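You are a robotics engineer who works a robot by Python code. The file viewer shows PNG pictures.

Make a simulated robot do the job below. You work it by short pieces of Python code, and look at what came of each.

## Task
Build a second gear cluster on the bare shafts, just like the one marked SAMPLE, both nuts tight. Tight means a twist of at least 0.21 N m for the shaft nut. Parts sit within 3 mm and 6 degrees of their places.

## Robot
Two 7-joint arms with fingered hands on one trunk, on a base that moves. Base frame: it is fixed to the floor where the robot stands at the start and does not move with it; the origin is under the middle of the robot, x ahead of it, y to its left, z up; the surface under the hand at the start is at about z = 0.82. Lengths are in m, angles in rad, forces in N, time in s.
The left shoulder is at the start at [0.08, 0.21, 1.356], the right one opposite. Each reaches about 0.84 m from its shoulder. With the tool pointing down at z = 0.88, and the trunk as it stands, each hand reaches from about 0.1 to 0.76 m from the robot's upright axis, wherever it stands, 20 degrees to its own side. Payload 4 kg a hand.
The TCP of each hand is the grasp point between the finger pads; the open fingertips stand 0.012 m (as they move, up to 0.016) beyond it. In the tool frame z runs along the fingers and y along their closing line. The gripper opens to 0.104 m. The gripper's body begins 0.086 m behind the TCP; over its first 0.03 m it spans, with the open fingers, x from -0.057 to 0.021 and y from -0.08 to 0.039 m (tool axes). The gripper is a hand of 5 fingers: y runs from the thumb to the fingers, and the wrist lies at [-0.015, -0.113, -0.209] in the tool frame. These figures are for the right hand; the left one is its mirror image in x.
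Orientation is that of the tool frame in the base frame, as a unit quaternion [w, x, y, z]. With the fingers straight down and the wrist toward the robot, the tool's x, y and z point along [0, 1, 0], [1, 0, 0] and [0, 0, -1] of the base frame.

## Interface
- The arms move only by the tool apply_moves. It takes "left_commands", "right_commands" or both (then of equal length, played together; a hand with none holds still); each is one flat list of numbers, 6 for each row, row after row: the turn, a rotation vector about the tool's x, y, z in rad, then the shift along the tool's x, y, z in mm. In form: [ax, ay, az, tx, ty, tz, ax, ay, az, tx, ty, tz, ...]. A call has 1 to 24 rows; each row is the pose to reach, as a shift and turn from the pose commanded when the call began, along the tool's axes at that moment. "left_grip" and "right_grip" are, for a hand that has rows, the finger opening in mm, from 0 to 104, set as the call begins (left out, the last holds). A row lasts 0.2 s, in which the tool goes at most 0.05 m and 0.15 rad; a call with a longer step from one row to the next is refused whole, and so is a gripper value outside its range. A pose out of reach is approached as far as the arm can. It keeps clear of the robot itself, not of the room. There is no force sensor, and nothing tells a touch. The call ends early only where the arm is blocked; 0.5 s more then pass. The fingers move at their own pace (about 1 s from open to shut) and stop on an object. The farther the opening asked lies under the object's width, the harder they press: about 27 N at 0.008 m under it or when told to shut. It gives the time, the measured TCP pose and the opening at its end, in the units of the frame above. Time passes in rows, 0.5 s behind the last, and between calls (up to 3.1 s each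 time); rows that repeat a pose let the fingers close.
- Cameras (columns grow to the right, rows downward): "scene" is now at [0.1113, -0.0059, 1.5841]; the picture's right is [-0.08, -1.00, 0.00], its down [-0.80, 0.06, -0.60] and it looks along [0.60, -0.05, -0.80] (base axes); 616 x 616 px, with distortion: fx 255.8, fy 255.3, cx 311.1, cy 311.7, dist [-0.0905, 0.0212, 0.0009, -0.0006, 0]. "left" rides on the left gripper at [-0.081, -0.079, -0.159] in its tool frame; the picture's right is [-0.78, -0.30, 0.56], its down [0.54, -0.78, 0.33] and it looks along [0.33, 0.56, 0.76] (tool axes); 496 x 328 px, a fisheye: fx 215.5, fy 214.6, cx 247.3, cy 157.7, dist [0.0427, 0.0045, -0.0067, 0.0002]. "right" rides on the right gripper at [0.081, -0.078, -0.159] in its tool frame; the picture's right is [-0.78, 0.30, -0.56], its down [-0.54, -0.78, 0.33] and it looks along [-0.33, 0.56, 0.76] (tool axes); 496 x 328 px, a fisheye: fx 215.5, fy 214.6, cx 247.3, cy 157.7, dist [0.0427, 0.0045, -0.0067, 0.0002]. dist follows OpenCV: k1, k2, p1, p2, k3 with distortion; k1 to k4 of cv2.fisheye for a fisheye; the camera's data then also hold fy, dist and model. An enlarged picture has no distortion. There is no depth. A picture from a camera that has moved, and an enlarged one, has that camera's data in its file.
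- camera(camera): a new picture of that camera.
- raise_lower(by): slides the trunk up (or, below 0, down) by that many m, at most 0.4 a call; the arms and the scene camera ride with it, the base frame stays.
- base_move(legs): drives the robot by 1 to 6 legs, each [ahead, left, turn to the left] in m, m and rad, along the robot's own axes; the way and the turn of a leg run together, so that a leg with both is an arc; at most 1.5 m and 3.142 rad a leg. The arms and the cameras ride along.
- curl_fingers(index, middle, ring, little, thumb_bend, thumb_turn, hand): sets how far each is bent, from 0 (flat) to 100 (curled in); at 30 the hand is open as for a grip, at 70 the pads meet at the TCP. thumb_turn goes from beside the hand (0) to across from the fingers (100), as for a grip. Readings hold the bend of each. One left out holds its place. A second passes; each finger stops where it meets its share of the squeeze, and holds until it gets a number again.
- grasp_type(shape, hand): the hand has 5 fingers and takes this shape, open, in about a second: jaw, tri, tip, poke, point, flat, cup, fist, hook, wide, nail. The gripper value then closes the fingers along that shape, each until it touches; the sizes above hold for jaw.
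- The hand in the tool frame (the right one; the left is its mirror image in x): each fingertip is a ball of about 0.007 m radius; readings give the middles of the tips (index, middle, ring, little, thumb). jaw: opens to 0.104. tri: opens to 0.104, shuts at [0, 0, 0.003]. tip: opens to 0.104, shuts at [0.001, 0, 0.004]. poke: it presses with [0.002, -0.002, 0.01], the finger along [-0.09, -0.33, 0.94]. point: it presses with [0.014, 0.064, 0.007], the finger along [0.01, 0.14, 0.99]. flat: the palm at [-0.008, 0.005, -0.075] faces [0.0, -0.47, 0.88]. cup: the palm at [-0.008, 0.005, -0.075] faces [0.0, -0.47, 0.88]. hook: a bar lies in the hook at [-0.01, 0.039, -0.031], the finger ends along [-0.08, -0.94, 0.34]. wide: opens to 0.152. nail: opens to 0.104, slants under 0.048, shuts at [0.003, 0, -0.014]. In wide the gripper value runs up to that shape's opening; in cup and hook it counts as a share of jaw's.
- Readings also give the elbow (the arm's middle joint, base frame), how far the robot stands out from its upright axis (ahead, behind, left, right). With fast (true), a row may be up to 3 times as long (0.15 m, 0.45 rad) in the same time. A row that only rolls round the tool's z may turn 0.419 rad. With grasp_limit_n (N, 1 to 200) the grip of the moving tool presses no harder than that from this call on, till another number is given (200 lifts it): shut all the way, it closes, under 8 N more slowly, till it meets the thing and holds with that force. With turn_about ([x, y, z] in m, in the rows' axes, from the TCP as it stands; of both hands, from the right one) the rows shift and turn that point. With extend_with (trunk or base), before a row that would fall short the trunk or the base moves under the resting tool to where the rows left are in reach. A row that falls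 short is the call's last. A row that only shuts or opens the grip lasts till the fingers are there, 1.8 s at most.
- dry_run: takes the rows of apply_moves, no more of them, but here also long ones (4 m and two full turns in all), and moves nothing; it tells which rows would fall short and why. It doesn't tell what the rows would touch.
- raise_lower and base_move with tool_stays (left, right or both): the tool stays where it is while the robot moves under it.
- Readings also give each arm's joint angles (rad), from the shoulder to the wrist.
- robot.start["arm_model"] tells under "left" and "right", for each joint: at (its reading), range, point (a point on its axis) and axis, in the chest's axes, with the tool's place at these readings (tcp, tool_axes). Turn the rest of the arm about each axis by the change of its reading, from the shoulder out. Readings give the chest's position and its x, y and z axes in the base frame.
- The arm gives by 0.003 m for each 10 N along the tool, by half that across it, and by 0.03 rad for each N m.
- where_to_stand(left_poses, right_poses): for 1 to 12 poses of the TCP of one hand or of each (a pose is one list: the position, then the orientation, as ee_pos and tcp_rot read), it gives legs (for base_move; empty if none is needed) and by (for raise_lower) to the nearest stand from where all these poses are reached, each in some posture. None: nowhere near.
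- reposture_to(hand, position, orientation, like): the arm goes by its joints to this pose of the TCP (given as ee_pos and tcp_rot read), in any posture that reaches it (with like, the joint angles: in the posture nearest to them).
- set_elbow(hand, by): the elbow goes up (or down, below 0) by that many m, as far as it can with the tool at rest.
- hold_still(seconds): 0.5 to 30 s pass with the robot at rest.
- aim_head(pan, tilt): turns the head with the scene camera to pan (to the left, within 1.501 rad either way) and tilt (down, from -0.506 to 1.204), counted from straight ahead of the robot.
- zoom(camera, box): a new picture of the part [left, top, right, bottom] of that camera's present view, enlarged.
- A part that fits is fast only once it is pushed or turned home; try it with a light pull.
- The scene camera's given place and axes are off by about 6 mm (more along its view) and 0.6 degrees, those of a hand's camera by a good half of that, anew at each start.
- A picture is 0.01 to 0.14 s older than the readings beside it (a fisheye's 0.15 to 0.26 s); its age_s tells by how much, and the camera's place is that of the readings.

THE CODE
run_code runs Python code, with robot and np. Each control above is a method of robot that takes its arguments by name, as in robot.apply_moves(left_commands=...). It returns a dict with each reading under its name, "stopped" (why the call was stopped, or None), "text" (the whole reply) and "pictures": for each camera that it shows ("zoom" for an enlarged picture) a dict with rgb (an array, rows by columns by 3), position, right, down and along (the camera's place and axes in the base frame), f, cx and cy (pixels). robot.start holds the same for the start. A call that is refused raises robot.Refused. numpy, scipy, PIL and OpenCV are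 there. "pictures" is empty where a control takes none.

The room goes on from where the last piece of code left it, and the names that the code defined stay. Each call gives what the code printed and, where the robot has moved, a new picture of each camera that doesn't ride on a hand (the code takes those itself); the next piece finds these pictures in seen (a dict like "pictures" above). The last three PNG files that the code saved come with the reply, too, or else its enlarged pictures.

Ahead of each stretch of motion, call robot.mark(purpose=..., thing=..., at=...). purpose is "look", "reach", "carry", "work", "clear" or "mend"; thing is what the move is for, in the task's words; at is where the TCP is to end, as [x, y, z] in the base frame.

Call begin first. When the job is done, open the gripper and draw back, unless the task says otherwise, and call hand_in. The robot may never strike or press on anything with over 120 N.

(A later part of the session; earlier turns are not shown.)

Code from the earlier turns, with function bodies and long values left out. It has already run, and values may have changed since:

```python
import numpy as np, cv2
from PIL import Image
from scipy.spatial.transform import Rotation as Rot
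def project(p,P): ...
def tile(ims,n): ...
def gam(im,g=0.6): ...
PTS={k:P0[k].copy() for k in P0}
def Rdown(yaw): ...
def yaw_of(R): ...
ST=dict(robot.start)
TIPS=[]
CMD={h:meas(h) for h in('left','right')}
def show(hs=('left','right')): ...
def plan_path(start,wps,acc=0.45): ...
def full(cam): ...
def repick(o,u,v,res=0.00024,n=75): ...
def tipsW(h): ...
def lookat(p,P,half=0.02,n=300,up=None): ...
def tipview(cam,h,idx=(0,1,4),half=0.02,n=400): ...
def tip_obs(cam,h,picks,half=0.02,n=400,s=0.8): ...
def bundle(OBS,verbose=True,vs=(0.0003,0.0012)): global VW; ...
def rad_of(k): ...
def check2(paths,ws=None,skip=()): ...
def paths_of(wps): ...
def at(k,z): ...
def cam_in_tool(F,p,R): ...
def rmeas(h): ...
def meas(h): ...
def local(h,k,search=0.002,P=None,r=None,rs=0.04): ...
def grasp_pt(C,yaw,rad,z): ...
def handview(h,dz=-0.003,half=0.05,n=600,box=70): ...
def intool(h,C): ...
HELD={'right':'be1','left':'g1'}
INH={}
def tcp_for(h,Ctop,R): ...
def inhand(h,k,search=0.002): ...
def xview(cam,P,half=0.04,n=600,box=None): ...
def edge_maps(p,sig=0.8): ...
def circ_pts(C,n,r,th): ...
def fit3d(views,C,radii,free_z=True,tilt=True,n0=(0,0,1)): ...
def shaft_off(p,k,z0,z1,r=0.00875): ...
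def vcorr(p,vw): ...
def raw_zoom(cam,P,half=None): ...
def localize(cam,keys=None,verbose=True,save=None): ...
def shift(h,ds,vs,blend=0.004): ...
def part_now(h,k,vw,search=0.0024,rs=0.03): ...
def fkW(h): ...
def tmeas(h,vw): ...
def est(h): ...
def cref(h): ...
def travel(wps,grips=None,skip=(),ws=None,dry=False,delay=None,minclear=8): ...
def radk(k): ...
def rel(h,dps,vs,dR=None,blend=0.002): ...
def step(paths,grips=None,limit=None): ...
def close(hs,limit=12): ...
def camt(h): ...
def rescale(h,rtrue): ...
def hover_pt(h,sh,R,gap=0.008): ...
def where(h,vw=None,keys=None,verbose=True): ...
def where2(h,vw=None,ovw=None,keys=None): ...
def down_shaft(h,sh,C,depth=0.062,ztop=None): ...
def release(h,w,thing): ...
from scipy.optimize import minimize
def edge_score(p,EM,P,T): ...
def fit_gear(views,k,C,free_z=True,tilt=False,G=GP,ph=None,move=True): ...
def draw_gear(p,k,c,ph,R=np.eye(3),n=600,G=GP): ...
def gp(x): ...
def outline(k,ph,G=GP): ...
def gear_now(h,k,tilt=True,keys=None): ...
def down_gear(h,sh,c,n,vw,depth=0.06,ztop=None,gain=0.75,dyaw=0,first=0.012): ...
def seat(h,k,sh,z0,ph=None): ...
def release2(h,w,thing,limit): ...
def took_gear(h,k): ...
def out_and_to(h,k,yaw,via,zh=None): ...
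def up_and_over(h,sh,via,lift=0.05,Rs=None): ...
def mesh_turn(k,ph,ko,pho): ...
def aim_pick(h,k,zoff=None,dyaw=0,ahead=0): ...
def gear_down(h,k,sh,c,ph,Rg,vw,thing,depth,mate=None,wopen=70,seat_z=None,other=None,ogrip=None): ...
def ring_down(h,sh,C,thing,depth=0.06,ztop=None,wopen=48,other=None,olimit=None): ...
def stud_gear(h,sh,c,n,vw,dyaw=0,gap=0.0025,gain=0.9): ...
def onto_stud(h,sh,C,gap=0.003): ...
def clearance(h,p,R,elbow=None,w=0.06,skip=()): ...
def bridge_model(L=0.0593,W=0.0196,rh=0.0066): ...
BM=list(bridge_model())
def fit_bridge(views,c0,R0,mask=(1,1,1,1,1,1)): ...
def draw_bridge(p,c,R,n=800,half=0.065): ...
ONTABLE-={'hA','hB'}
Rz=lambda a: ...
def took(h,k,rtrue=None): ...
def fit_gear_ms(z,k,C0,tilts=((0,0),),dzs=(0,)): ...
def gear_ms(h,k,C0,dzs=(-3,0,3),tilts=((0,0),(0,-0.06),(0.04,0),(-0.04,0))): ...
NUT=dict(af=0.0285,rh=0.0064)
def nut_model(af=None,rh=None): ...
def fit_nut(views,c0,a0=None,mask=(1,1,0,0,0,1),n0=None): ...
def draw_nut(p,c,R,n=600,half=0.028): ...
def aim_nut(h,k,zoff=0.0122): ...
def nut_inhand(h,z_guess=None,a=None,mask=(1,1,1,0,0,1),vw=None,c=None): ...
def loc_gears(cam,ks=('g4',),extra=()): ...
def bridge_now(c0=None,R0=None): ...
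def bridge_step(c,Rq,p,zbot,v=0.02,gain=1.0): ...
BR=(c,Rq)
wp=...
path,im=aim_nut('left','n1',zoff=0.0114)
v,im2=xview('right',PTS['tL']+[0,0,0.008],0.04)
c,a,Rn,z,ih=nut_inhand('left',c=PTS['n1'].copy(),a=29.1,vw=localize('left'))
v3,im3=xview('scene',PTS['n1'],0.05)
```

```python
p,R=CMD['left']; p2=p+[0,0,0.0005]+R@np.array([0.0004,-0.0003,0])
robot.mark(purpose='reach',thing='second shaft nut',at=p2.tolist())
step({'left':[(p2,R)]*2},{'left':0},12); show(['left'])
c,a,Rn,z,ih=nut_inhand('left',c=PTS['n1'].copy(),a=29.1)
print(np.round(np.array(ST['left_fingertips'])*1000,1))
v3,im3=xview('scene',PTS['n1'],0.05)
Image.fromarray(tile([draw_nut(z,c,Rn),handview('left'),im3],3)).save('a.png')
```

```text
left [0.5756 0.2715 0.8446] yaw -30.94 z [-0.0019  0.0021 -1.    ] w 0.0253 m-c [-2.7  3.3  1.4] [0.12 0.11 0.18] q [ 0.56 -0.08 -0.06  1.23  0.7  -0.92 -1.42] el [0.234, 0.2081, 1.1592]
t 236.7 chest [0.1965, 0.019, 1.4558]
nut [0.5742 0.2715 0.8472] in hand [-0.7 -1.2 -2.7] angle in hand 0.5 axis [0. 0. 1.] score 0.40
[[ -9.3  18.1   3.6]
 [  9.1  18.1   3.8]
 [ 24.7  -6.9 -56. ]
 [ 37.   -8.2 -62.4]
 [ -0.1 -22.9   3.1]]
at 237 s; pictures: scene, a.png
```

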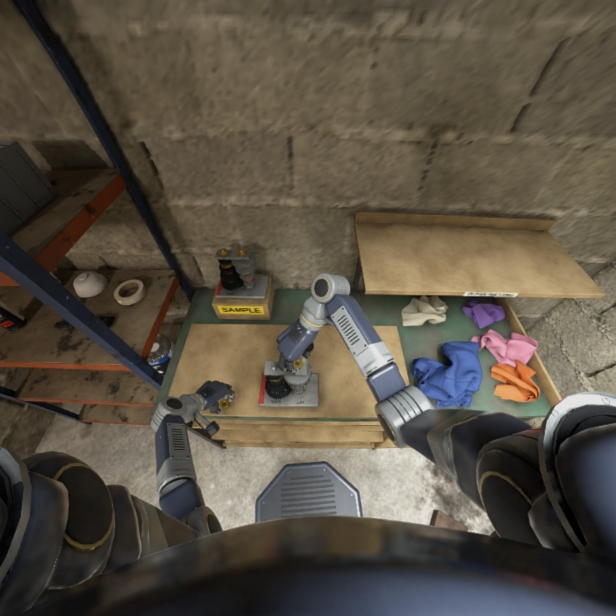

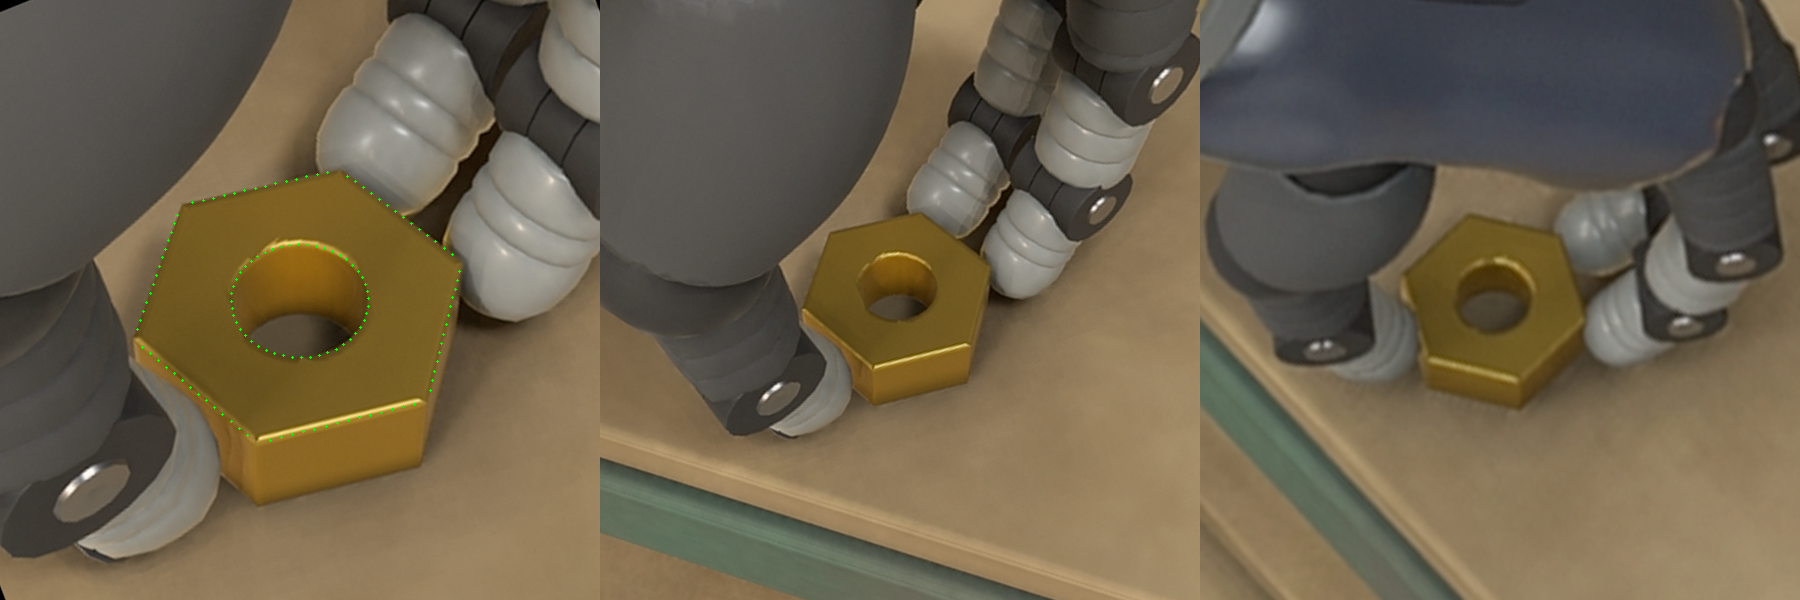

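```python
HELD['left']='n1'; ONTABLE.discard('n1'); INH['left']=dict(c=np.array([-0.0007,-0.0012,-0.0022]))
p,R=CMD['left']
wl={'left':[(p+[0,0,0.035],R,0.08,0.015),(np.array([0.585,0.29,1.075]),Rdown(-45),0.2)]}
robot.mark(purpose='carry',thing='second shaft nut',at=wl['left'][-1][0].tolist())
P=travel(wl)
cl,al,Rl,zl,ihl=nut_inhand('left',a=yaw_of(meas('left')[1]))
print(BR, [np.shape(b) for b in BM])
v,im2=xview('left',PTS['tL']+[0,0,0.008],0.04)
Image.fromarray(tile([draw_nut(zl,cl,Rl),im2],2)).save('a.png')
```

```text
{} 9
left [0.583  0.2923 1.0755] yaw -44.69 z [ 0.0022  0.003  -1.    ] w 0.0226 m-c [-2.   2.3  0.5] [ 0.17 -0.13  0.31] q [ 0.56  0.1   0.02  1.85  0.64 -1.75 -1.18] el [0.2832, 0.2365, 1.1592]
t 239.0 chest [0.1966, 0.0192, 1.4558]
nut [0.5816 0.293  1.078 ] in hand [-0.4 -1.5 -2.6] angle in hand 0.9 axis [0. 0. 1.] score 0.42
(array([0.6103, 0.055 , 1.0142]), array([[ 0.9955,  0.0936,  0.0122],
       [-0.0935,  0.9956, -0.005 ],
       [-0.0126,  0.0038,  0.9999]])) [(260, 3), (260, 3)]
at 239 s; pictures: scene, a.png
```

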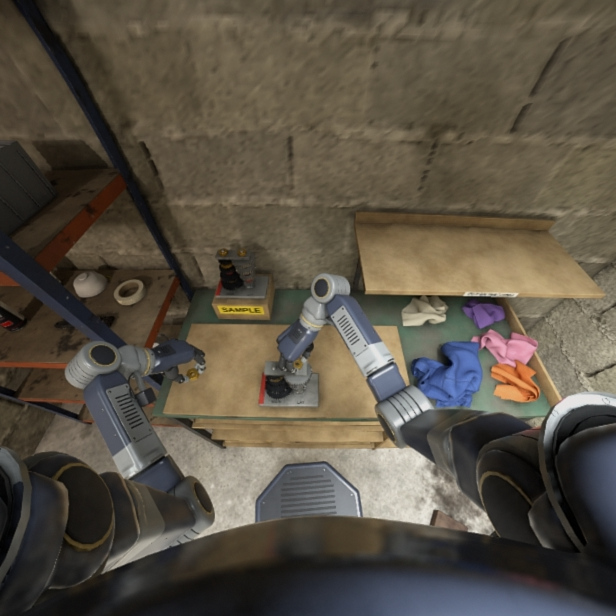

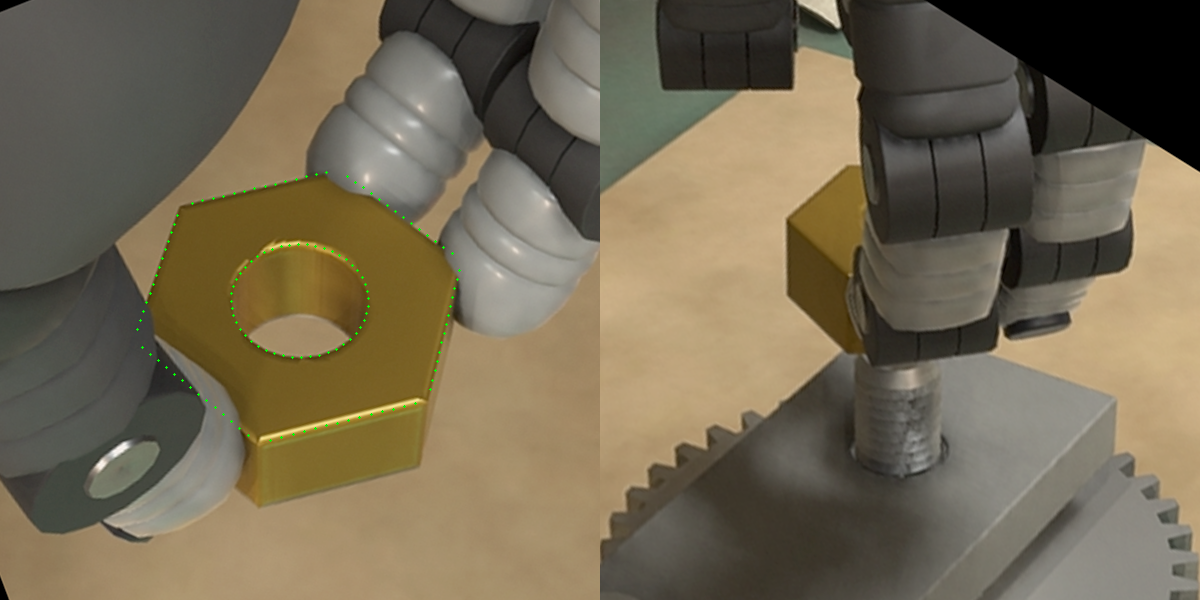

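```python
BRX=[(BR[0]+BM[0]@BR[1].T,BM[1]@BR[1].T,1.0)]
def stud_pts(sh,cam_pos,z0=1.0145,z1=1.028,r=0.0059):
    c=PTS[sh]; d=c[:2]-cam_pos[:2]; d/=np.linalg.norm(d); n=np.array([-d[1],d[0],0]); P=[]
    for s in(-1,1):
        for z in np.linspace(z0,z1,12): P.append(np.array([c[0],c[1],z])+s*r*n)
    for t in np.linspace(0,2*np.pi,24,endpoint=False): P.append(c+0.0048*np.array([np.cos(t),np.sin(t),0]))
    return np.array(P)
def overlay(z,C,half,pts,n=600):
    v=lookat(z,np.array(C),half,n); im=gam(v['rgb'],0.8)
    for P,col in pts:
        for u in project(v,P): cv2.circle(im,(int(round(u[0])),int(round(u[1]))),1,col,-1)
    return im
def nut_views(h,sh,c0,cams=None,ks=('g4','bk4')):
    V={}
    for cam in cams or(h,'scene'):
        vw=loc_gears(cam,ks,BRX); V[cam]=(vcorr(raw_zoom(cam,c0-[0,0,0.01],0.04),vw),vw)
    return V
p,R=meas('right'); c0=p+R@INH['right']['c']
V=nut_views('right','tL',c0,('right','scene','left'))
c,a,Rn,z,ih=nut_inhand('right',a=115,vw=V['right'][1])
c2,a2,R2,s=fit_nut([V['right'][0],V['scene'][0]],c,a,(1,1,1,0,0,1)); print('two views',c2,a2,s,(c2-PTS['tL'])*1000)
c3,a3,R3,s=fit_nut([V['right'][0],V['scene'][0]],c2,a2,(1,1,1,1,1,1)); print('tilt free',c3,a3,R3[:,2],s)
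def nut_wire(c,R):
    M=nut_model()[0]; return np.vstack([c+M@R.T,c+(M[:84]-[0,0,0.0124])@R.T])
ims=[overlay(V[cam][0],PTS['tL']+[0,0,0.006],0.036,[(nut_wire(c3,R3),(0,255,0)),(stud_pts('tL',V[cam][0]['position']),(255,0,0)),(BRX[0][0],(0,200,255))]) for cam in V]
Image.fromarray(tile(ims,3)).save('a.png')
```

```text
loc right [ 0.2 -0.5  0.6] score 0.61
Traceback (most recent call last):
  File "code103", line 16, in nut_views
    vw=loc_gears(cam,ks,BRX); V[cam]=(vcorr(raw_zoom(cam,c0-[0,0,0.01],0.04),vw),vw)
                                            ~~~~~~~~^^^^^^^^^^^^^^^^^^^^^^^^
  File "code27", line 8, in raw_zoom
    return zoom_at(cam,corr(F),P,half)
  File "code6", line 8, in zoom_at
    p=zoom(cam,[round(u-half),round(v-half),round(u-half)+2*half,round(v-half)+2*half]); p['cam']=cam
  File "code3", line 2, in zoom
    r=robot.zoom(camera=cam,box=[int(b) for b in box])
Refused: the box must be [left, top, right, bottom]
at 239 s; pictures: 1573_zoom.png, 1574_zoom.png, 1575_zoom.png
```

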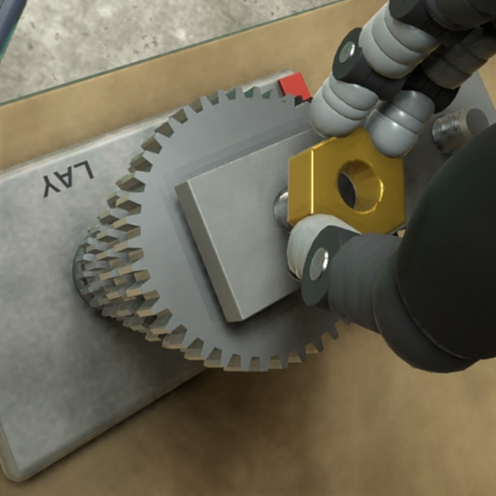

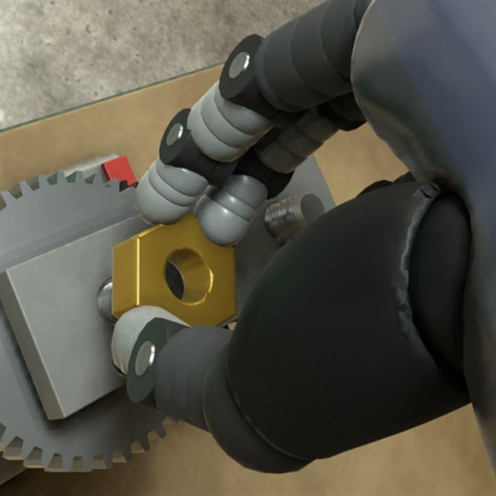

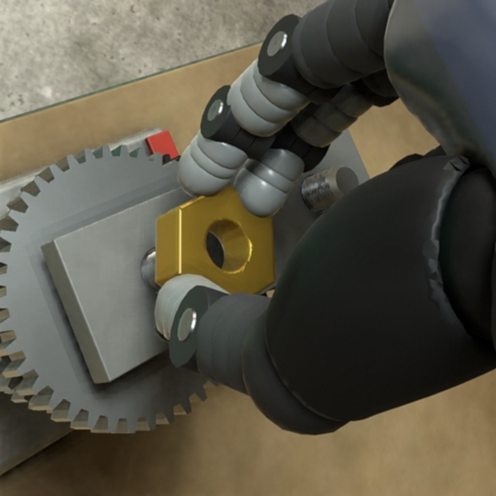

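```python
def nut_views(h,sh,c0,cams=None,ks=('g4','bk4')):
    V={}
    for cam in cams or(h,'scene'):
        vw=loc_gears(cam,ks,BRX); V[cam]=(vcorr(raw_zoom(cam,c0-[0,0,0.01],45 if cam==h else None),vw),vw)
    return V
V=nut_views('right','tL',c0,('right','scene','left'))
c,a,Rn,z,ih=nut_inhand('right',a=115,vw=V['right'][1])
c2,a2,R2,s=fit_nut([V['right'][0],V['scene'][0]],c,a,(1,1,1,0,0,1)); print('two views',c2,a2,s,(c2-PTS['tL'])*1000)
c3,a3,R3,s=fit_nut([V['right'][0],V['scene'][0]],c2,a2,(1,1,1,1,1,1)); print('tilt free',c3,a3,R3[:,2],s)
def nut_wire(c,R):
    M=nut_model()[0]; return np.vstack([c+M@R.T,c+(M[:84]-[0,0,0.0124])@R.T])
ims=[overlay(V[cam][0],PTS['tL']+[0,0,0.006],0.036,[(nut_wire(c3,R3),(0,255,0)),(stud_pts('tL',V[cam][0]['position']),(255,0,0)),(BRX[0][0],(0,200,255))]) for cam in V]
Image.fromarray(tile(ims,3)).save('a.png')
```

```text
loc right [ 0.2 -0.4  0.5] score 0.62
loc scene [ 0.6 -0.6 -3.2] score 0.61
loc left [ 0.3 -1.  -0.5] score 0.80
nut [0.6054 0.0204 1.0528] in hand [-3.9 -1.2  0.2] angle in hand -7.2 axis [0. 0. 1.] score 0.34
two views [0.6056 0.0214 1.0519] 116.04971504907108 0.5597365598854428 [-1.4745 -0.86   21.5095]
tilt free [0.6054 0.0217 1.0508] 115.93344853890753 [-0.0524  0.0164  0.9985] 0.6186203045318531
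at 239 s; pictures: a.png
```

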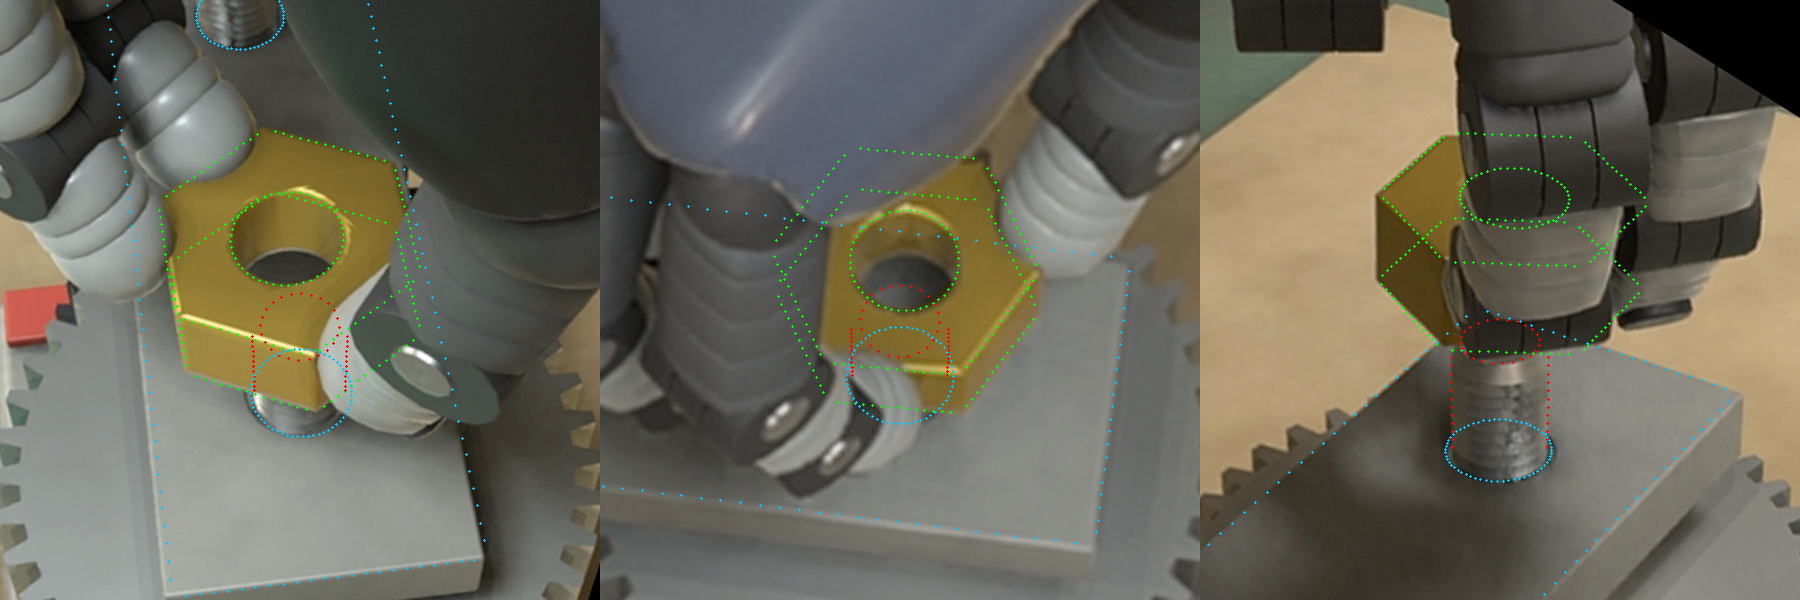

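```python
def nut_edges(c,R,cam):
    """edges of the nut that the camera can see (self-occlusion only)"""
    af=NUT['af']; rh=NUT['rh']; H=0.0124; e=R.T@(cam-c); P,T=map(list,nut_model()); vis=[]
    for i in range(6):
        a=i*np.pi/3; n=np.array([np.cos(a),np.sin(a),0]); t=np.array([-np.sin(a),np.cos(a),0]); vis.append(n@(e-n*af/2)>0.01)
        if vis[-1]:
            for s in np.linspace(-0.85,0.85,14): P.append(n*af/2+t*s*af/2/np.sqrt(3)-[0,0,H]);T.append(t)
    for i in range(6):
        if vis[i] or vis[(i+1)%6]:
            a=(i+0.5)*np.pi/3
            for z in np.linspace(0.15,0.85,6): P.append([af/np.sqrt(3)*np.cos(a),af/np.sqrt(3)*np.sin(a),-H*z]);T.append([0,0,1])
    for t in np.linspace(0,2*np.pi,64,endpoint=False):
        q=np.array([rh*np.cos(t),rh*np.sin(t),-H]); x=q+(e-q)*H/(e[2]+H)
        if np.linalg.norm(x[:2])<rh-0.0003: P.append(q);T.append([-np.sin(t),np.cos(t),0])
    return np.array(P,float),np.array(T,float)
def fit_nut3(views,c0,a0,mask=(1,1,1,1,1,1),free=True,n0=(0,0),sigs=((2.5,0.5),(1.3,0.2))):
    """joint fit; with free, later views may slide a little so that only the shape gives the tilt"""
    mask=np.array(mask,float); R0=Rot.from_rotvec([-n0[1],n0[0],0]).as_matrix()@Rz(a0)
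    Ms=[nut_edges(c0,R0,v['position']) for v in views]; nv=len(views); x=np.zeros(6+(2*(nv-1) if free else 0))
    def pose(x):
        y=x[:6]*mask; return c0+y[:3]/1000,Rot.from_rotvec([y[3]*0.03,y[4]*0.03,0]).as_matrix()@R0@Rz(y[5]*4)
    for sig,s in sigs:
        EM=[edge_maps(p,sig) for p in views]
        def sc(x):
            c,R=pose(x); o=0
            for i,(p,e,M) in enumerate(zip(views,EM,Ms)):
                d=0
                if free and i: u=x[4+2*i:6+2*i]; d=(p['right']*u[0]+p['down']*u[1])/1000; o+=0.004*u@u
                o-=edge_score(p,e,c+d+M[0]@R.T,M[1]@R.T)
            return o
        for rep in range(2): x=minimize(sc,x,method='Nelder-Mead',options=dict(initial_simplex=np.vstack([x,x+s*np.eye(len(x))]),xatol=0.01,fatol=1e-6,maxfev=1200)).x
    c,R=pose(x); return c,a0+x[5]*4*mask[5],R,-sc(x),x[6:]
for vs in (['right'],['right','scene'],['right','scene','left']):
    for n0 in((0,0),(-0.05,0.016)):
        c4,a4,R4,s,u=fit_nut3([V[k][0] for k in vs],c3,a3,n0=n0); print(vs,c4,round(a4,1),R4[:,2],round(s,3),u.round(1))
ims=[overlay(V[cam][0],c4-[0,0,0.006],0.024,[(c4+nut_edges(c4,R4,V[cam][0]['position'])[0]@R4.T,(0,255,0))]) for cam in V]
Image.fromarray(tile(ims,3)).save('a.png')
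```

```text
['right'] [0.6056 0.0221 1.0503] 116.4 [-0.0413 -0.0039  0.9991] 0.35 []
['right'] [0.6056 0.0221 1.0502] 116.5 [-0.0427 -0.0045  0.9991] 0.349 []
['right', 'scene'] [0.6055 0.022  1.0504] 116.6 [-0.0411 -0.0045  0.9991] 0.63 [0.6 0.1]
['right', 'scene'] [0.6055 0.0219 1.0505] 116.6 [-0.0397 -0.005   0.9992] 0.63 [0.5 0.1]
['right', 'scene', 'left'] [0.6055 0.0217 1.0509] 117.1 [-0.0373 -0.0027  0.9993] 0.946 [ 0.4  0.4 -0.1 -0.1]
['right', 'scene', 'left'] [0.6055 0.0217 1.0509] 116.8 [-0.0396 -0.0041  0.9992] 0.944 [ 0.3  0.3 -0.1 -0.1]
at 239 s; pictures: a.png
```

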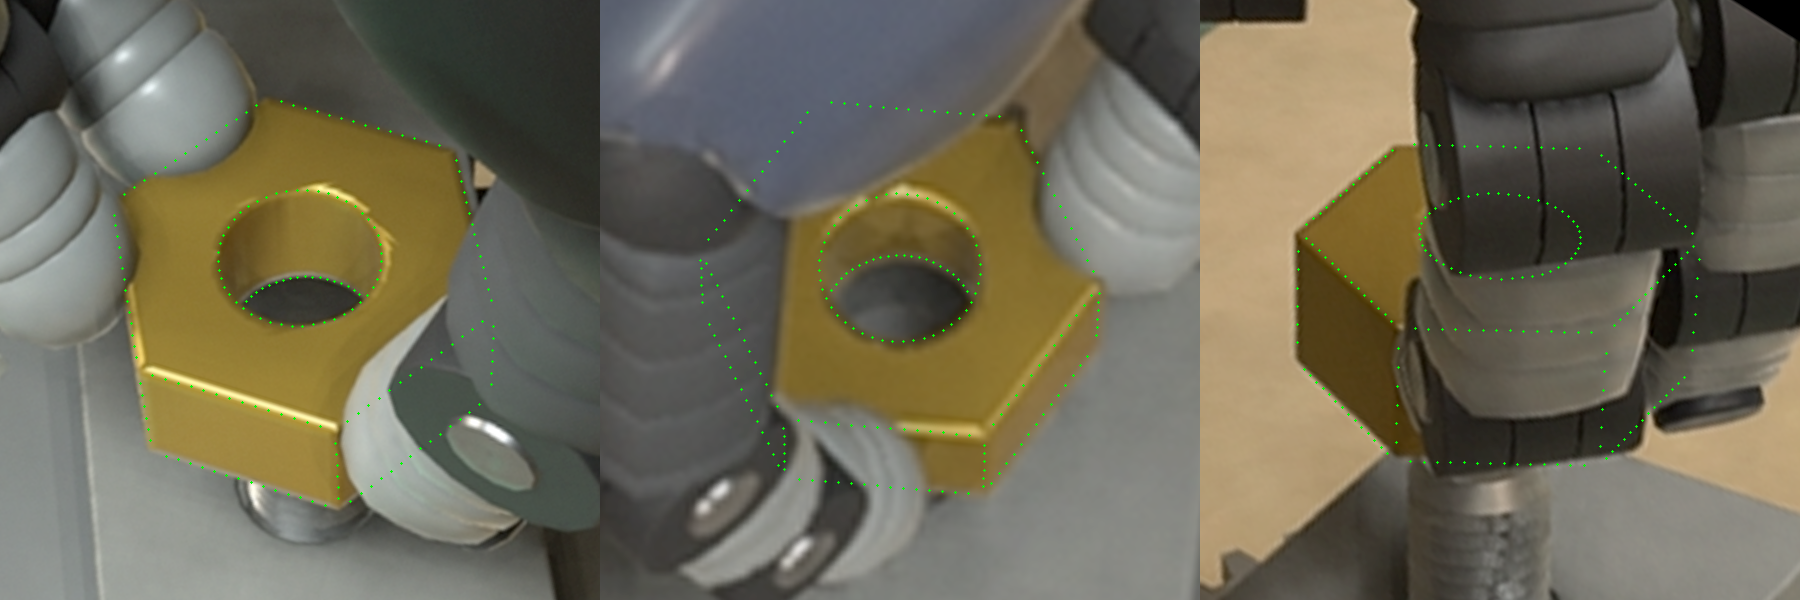

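```python
def nut_move(h,c,n,goal,gain=1.0,dyaw=0):
    """commanded pose that takes the nut's top centre c with axis n to goal, upright"""
    p,R=CMD[h]; pm=est(h)[0]; D=Rz(dyaw)@Rot.from_rotvec(np.cross(n,[0,0,1])).as_matrix()
    d=goal-c; d[:2]*=gain
    return p+d+(D@(pm-c)-(pm-c)),D@R
def nut_state(h,sh,c0,a0,cams,n0=(0,0),half=0.03,ks=('g4','bk4')):
    V=nut_views(h,sh,c0,cams,ks); vs=[V[k][0] for k in V]
    c,a,R,s=fit_nut(vs[:2],c0,a0,(1,1,1,0,0,1))
    c,a,R,s,u=fit_nut3(vs,c,a,n0=n0); p,Rt=tmeas(h,V[h][1])
    print('nut top',c.round(4),'from stud top mm',((c-PTS[sh])*1000).round(1),'a %.1f'%a,'axis',R[:,2].round(3),'score %.2f'%s,u.round(1))
    print('  in hand',(Rt.T@(c-p)*1000).round(1),'angle in hand %.1f'%((a-yaw_of(Rt)+30)%60-30),'tcp',p.round(4),'tcp-cmd',((p-CMD[h][0])*1000).round(1))
    ims=[overlay(V[cam][0],c-[0,0,0.008],half,[(c+nut_edges(c,R,V[cam][0]['position'])[0]@R.T,(0,255,0)),(stud_pts(sh,V[cam][0]['position']),(255,0,0))]) for cam in V]
    Image.fromarray(tile(ims,3)).save('a.png')
    return c,a,R,p,Rt
c,n=c4.copy(),R4[:,2].copy(); c[2]=1.0507
goal=PTS['tL']+[0,0,0.0124+0.001]
p2,R2=nut_move('right',c,n,goal,0.9); p,R=CMD['right']; print((p2-p)*1000)
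robot.mark(purpose='carry',thing='shaft nut',at=p2.tolist())
pm=p+(p2-p)*[1,1,0.45]
step({'right':plan_path((p,R),[(pm,R2,0.02,0.002),(p2,R2,0.015)])}); show(['right'])
c,a,Rn,pt,Rt=nut_state('right','tL',goal,116.8,('right','scene','left'))
```

```text
[ 1.4933  0.5501 -6.8082]
right [0.6015 0.0193 1.0451] yaw 124.84 z [-0.0371 -0.0083 -0.9993] w 0.0203 m-c [-3.5 -0.8 -0.8] [-0.24 -0.15 -0.14] q [-0.13  0.56 -0.29  1.17  0.82 -1.84 -1.64] el [0.4135, -0.1805, 1.1924]
t 240.4 chest [0.1968, 0.0193, 1.4558]
loc right [1.5 0.7 1.2] score 0.59
loc scene [ 1.  -0.6 -4.1] score 0.62
loc left [ 0.3 -0.4  0.3] score 0.80
nut top [0.6069 0.0225 1.0441] from stud top mm [-0.2  0.2 13.7] a 116.7 axis [ 0.001 -0.001  1.   ] score 0.93 [ 0.2  0.3  0.1 -0.2]
  in hand [-4.7 -0.2  2.1] angle in hand -8.2 tcp [0.603  0.02   1.0464] tcp-cmd [-2.  -0.1  0.4]
at 240 s; pictures: scene, a.png
```

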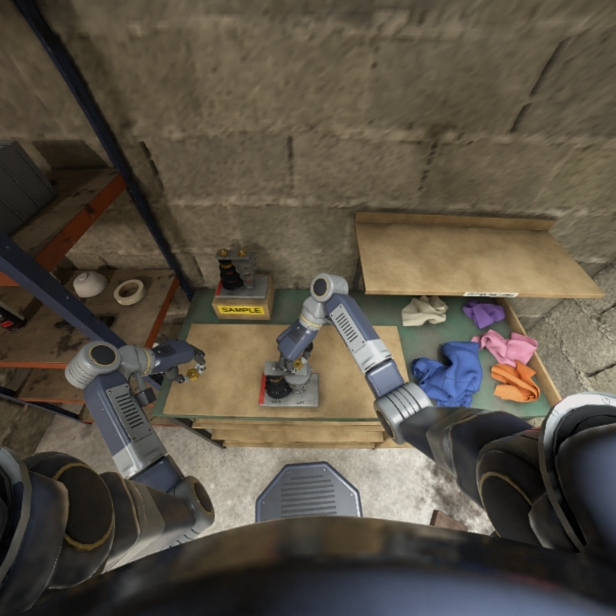

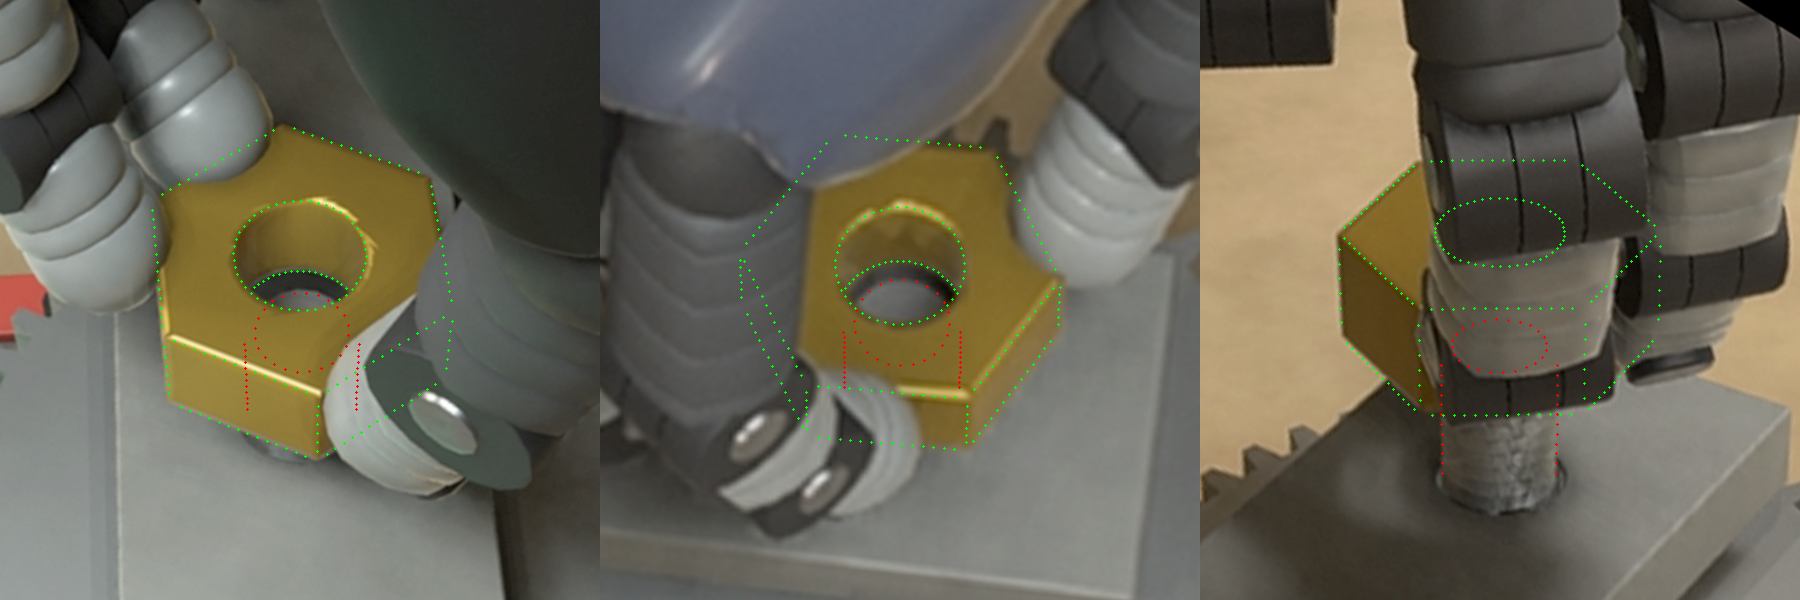

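```python
p,R=CMD['right']; p2=p+[0.0001,-0.0001,-0.0042]
robot.mark(purpose='carry',thing='shaft nut',at=p2.tolist())
step({'right':plan_path((p,R),[(p2,R,0.008)])}); show(['right'])
c,a,Rn,pt,Rt=nut_state('right','tL',c-[0,0,0.0035],a,('right','scene','left'))
```

```text
right [0.603  0.0191 1.0412] yaw 124.88 z [-0.037  -0.0072 -0.9993] w 0.0203 m-c [-2.1 -0.9 -0.6] [-0.18 -0.15 -0.11] q [-0.13  0.56 -0.29  1.16  0.81 -1.83 -1.65] el [0.4139, -0.1785, 1.19]
t 241.5 chest [0.197, 0.0193, 1.4558]
loc right [-0.3  0.5  0.9] score 0.59
loc scene [ 0.1 -0.7 -1.7] score 0.61
loc left [ 0.3 -0.6  0.5] score 0.83
nut top [0.6066 0.0225 1.0395] from stud top mm [-0.4  0.2  9.1] a 116.4 axis [-0.018 -0.031  0.999] score 0.91 [ 0.9  0.1  0.3 -0.4]
  in hand [-5.   0.1  2.4] angle in hand -8.5 tcp [0.6026 0.0196 1.042 ] tcp-cmd [-2.5 -0.4  0.3]
at 242 s; pictures: scene, a.png
```

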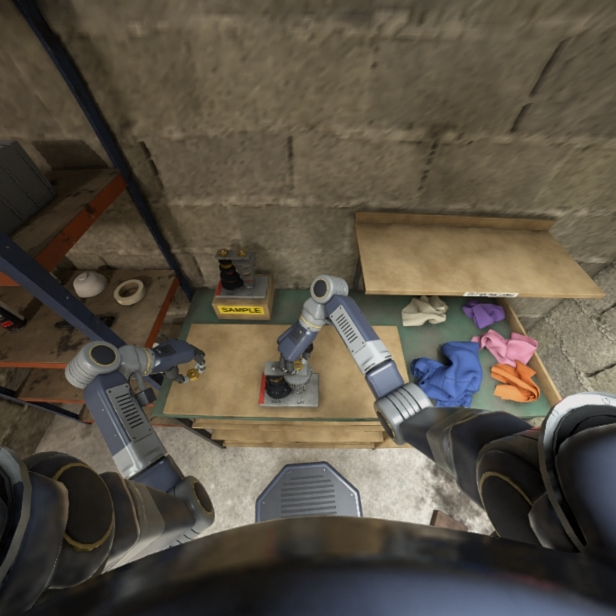

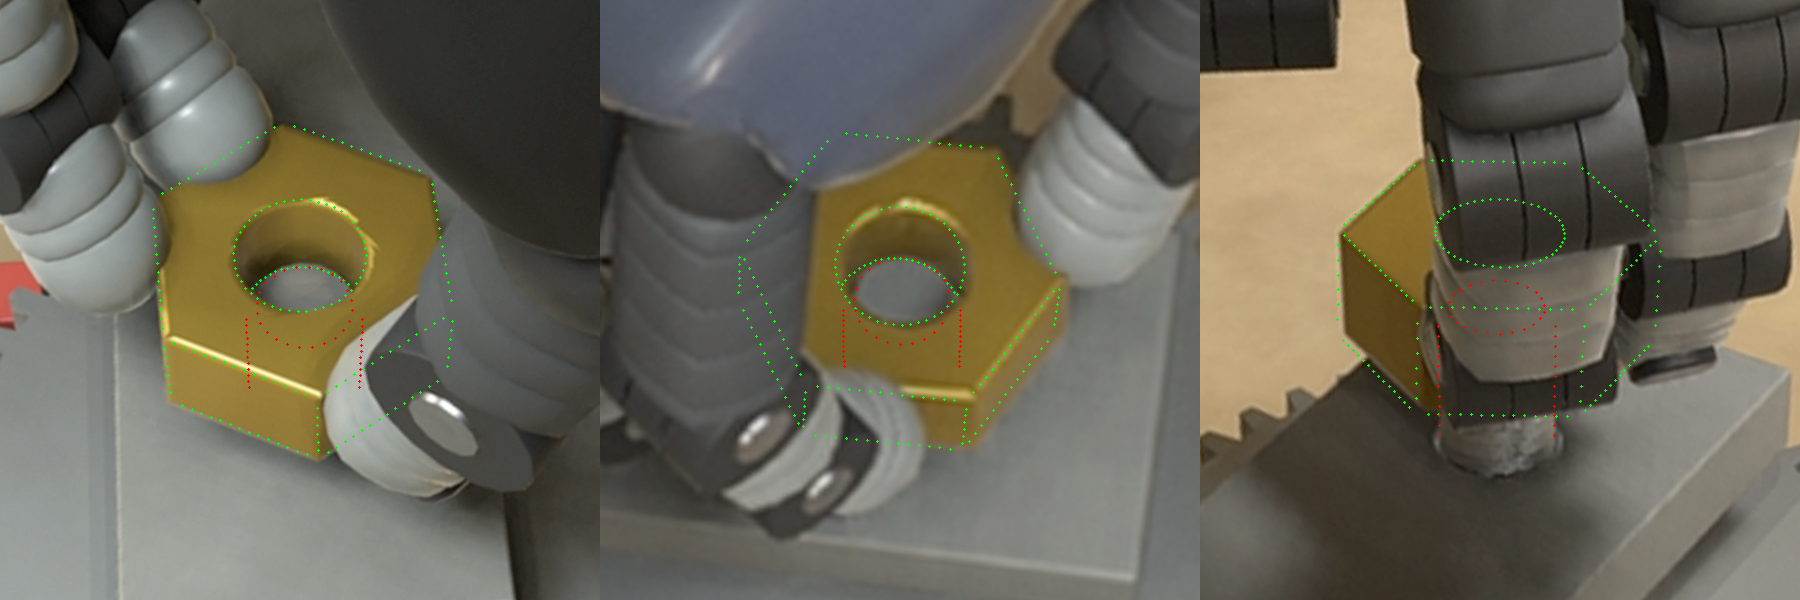

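```python
p,R=CMD['right']; p2=p+[0.0,0,-0.0025]
robot.mark(purpose='carry',thing='shaft nut',at=p2.tolist())
step({'right':plan_path((p,R),[(p2,R,0.007)])}); show(['right'])
def nut_edges(c,R,cam,inner=False):
    af=NUT['af']; rh=NUT['rh']; H=0.0124; e=R.T@(cam-c); P,T=map(list,nut_model()); vis=[]
    for i in range(6):
        a=i*np.pi/3; n=np.array([np.cos(a),np.sin(a),0]); t=np.array([-np.sin(a),np.cos(a),0]); vis.append(n@(e-n*af/2)>0.01)
        if vis[-1]:
            for s in np.linspace(-0.85,0.85,14): P.append(n*af/2+t*s*af/2/np.sqrt(3)-[0,0,H]);T.append(t)
    for i in range(6):
        if vis[i] or vis[(i+1)%6]:
            a=(i+0.5)*np.pi/3
            for z in np.linspace(0.15,0.85,6): P.append([af/np.sqrt(3)*np.cos(a),af/np.sqrt(3)*np.sin(a),-H*z]);T.append([0,0,1])
    if inner or c[2]>1.0435:
      for t in np.linspace(0,2*np.pi,64,endpoint=False):
        q=np.array([rh*np.cos(t),rh*np.sin(t),-H]); x=q+(e-q)*H/(e[2]+H)
        if np.linalg.norm(x[:2])<rh-0.0003: P.append(q);T.append([-np.sin(t),np.cos(t),0])
    return np.array(P,float),np.array(T,float)
c,a,Rn,pt,Rt=nut_state('right','tL',c-[0,0,0.0015],a,('right','scene','left'))
```

```text
right [0.6018 0.0198 1.0389] yaw 124.87 z [-0.0373 -0.0065 -0.9993] w 0.0203 m-c [-3.2 -0.2 -0.3] [-0.14 -0.13 -0.11] q [-0.13  0.56 -0.29  1.16  0.81 -1.83 -1.65] el [0.4139, -0.1785, 1.19]
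t 242.2 chest [0.1969, 0.0193, 1.4558]
loc right [ 1.2 -0.7  2.8] score 0.57
loc scene [ 0.3 -0.7 -1.9] score 0.60
loc left [ 0.  -0.5  0.7] score 0.84
nut top [0.6069 0.0219 1.0391] from stud top mm [-0.2 -0.4  8.8] a 116.5 axis [-0.013  0.005  1.   ] score 0.89 [ 0.4  0.8  0.3 -0.1]
  in hand [-4.9 -0.   2.4] angle in hand -8.3 tcp [0.603  0.0192 1.0417] tcp-cmd [-2.1 -0.8  2.5]
at 242 s; pictures: scene, a.png
```

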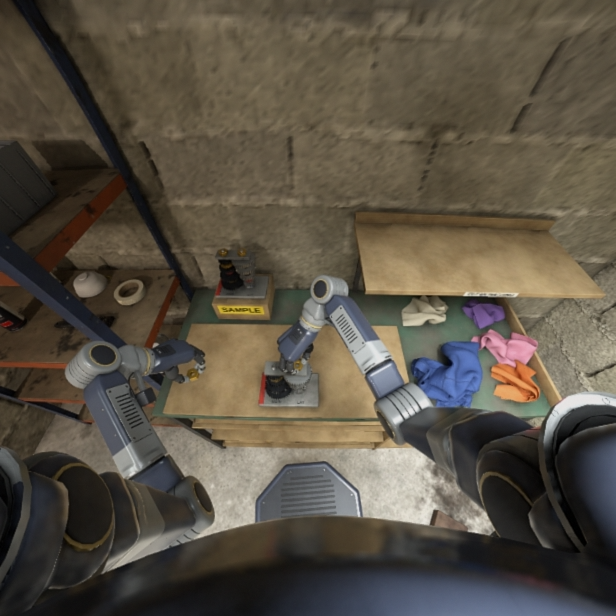

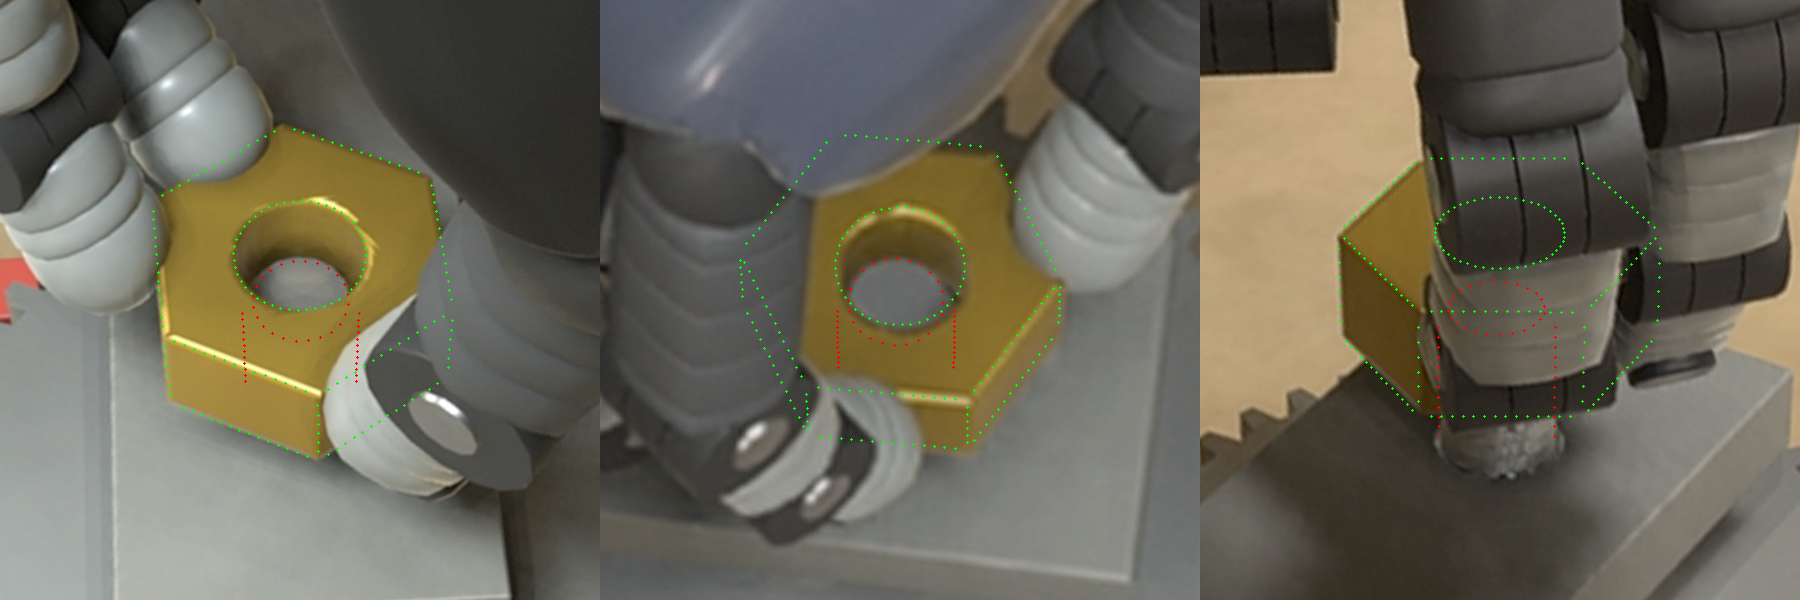

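```python
def screw_path(h,ax,dyaw,dz,dxy=(0,0),rate=0.145,start=None):
    """poses turning the commanded pose about the upright axis through ax"""
    p,R=start or CMD[h]; n=max(1,int(np.ceil(abs(np.radians(dyaw))/rate))); out=[]; ax=np.array([ax[0],ax[1],p[2]])
    for s in np.arange(1,n+1)/n:
        D=Rz(dyaw*s); out.append((ax+D@(p-ax)+s*np.array([dxy[0],dxy[1],dz]),D@R))
    return out
ERR={'right':[], 'left':[]}
e=np.array([-0.0022,-0.0005,0.0003]); AX=PTS['tL']-e
path=screw_path('right',AX,-60,-0.0003,(-0.0004,0))
robot.mark(purpose='work',thing='shaft nut',at=path[-1][0].tolist())
step({'right':path}); show(['right'])
c,a,Rn,pt,Rt=nut_state('right','tL',c,a-60,('right','scene','left'))
print(rmeas('right')[0]-CMD['right'][0],np.round(np.array(ST['right_fingertips'])[[0,1,4]]*1000,1).tolist())
```

```text
right [0.6017 0.0253 1.038 ] yaw 64.82 z [-0.026   0.0266 -0.9993] w 0.0219 m-c [-2.7  0.2 -0.9] [-0.33  0.16 -0.16] q [-0.17  0.16 -0.18  1.64  0.51 -1.35 -0.77] el [0.3025, -0.1886, 1.1579]
t 244.3 chest [0.196, 0.019, 1.4558]
loc right [ 0.9 -0.7  0.6] score 0.58
loc scene [-0.3 -0.6 -0.6] score 0.57
loc left [-0.  -0.3  0.9] score 0.79
nut top [0.6068 0.0226 1.0369] from stud top mm [-0.3  0.3  6.5] a 53.6 axis [0.039 0.033 0.999] score 0.99 [-0.  -0.4 -0.1  0.2]
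  in hand [-4.7 -0.1  1.6] angle in hand -11.3 tcp [0.6026 0.0246 1.0387] tcp-cmd [-1.8 -0.4 -0.3]
[ 0.0002  0.0006 -0.0005] [[8.5, 14.5, 2.2], [-8.4, 17.3, 2.9], [0.7, -18.3, 3.2]]
at 244 s; pictures: scene, a.png
```

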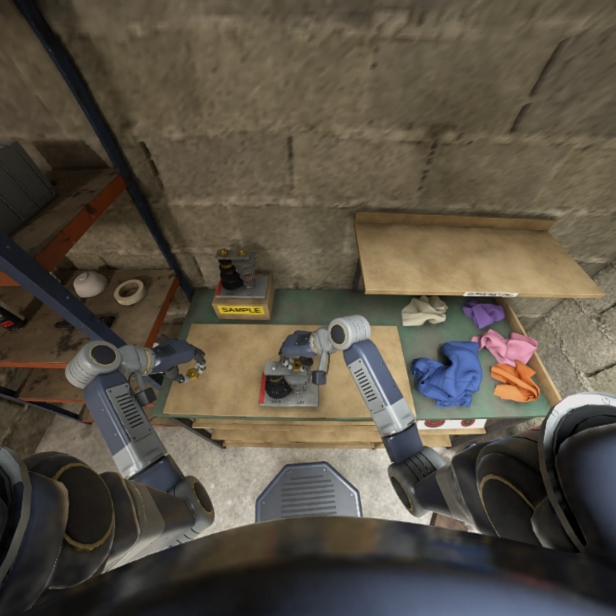

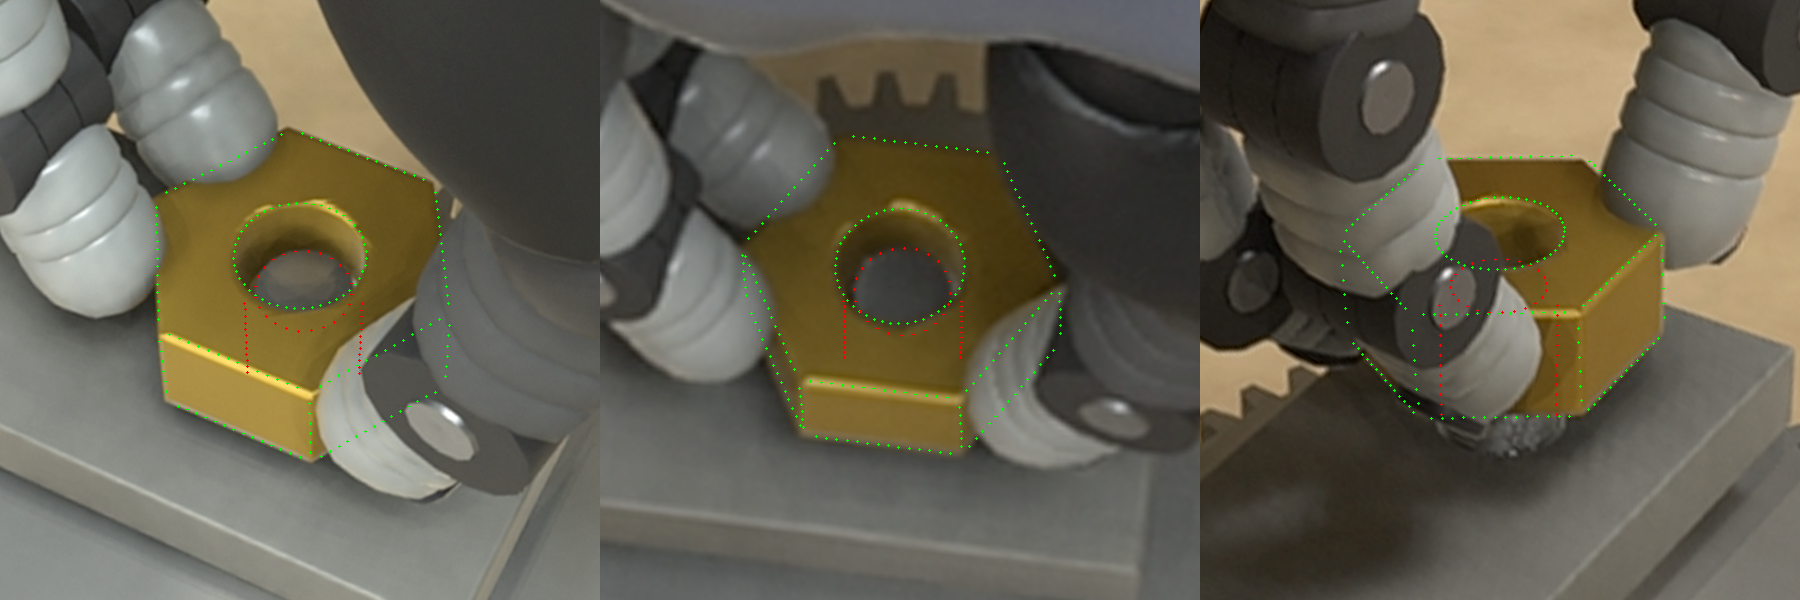

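```python
e=np.array([-0.0018,-0.0002,0]); AX=PTS['tL']-e
path=screw_path('right',AX,-60,-0.002,(-0.0006,-0.0004))
robot.mark(purpose='work',thing='shaft nut',at=path[-1][0].tolist())
step({'right':path}); show(['right'])
c,a,Rn,pt,Rt=nut_state('right','tL',c-[0,0,0.0015],a-60,('right','scene','left'))
print(rmeas('right')[0]-CMD['right'][0],np.round(np.array(ST['right_fingertips'])[[0,1,4]]*1000,1).tolist())
```

```text
right [0.6069 0.0293 1.0347] yaw 5.04 z [ 0.0173  0.0303 -0.9994] w 0.0207 m-c [-1.3  2.1 -2.3] [-0.35 -0.06  0.05] q [-0.4   0.06 -0.33  1.74 -0.36 -1.24  0.67] el [0.2731, -0.1961, 1.152]
t 247.0 chest [0.1953, 0.0207, 1.4554]
loc right [ 0.2 -2.5  1.6] score 0.57
loc scene [-1.1 -2.4  0.6] score 0.40
loc left [ 0.4 -1.1  0.1] score 0.70
nut top [0.6076 0.0219 1.0341] from stud top mm [ 0.5 -0.4  3.7] a -4.9 axis [0.015 0.002 1.   ] score 0.83 [ 0.7  0.4  0.4 -0.6]
  in hand [-5.1 -0.   2.1] angle in hand -9.9 tcp [0.6071 0.0269 1.0363] tcp-cmd [-1.1 -0.4 -0.6]
[-0.002   0.0004 -0.0015] [[7.9, 15.1, 4.1], [-8.4, 17.3, 2.9], [0.4, -17.0, 2.8]]
at 247 s; pictures: scene, a.png
```

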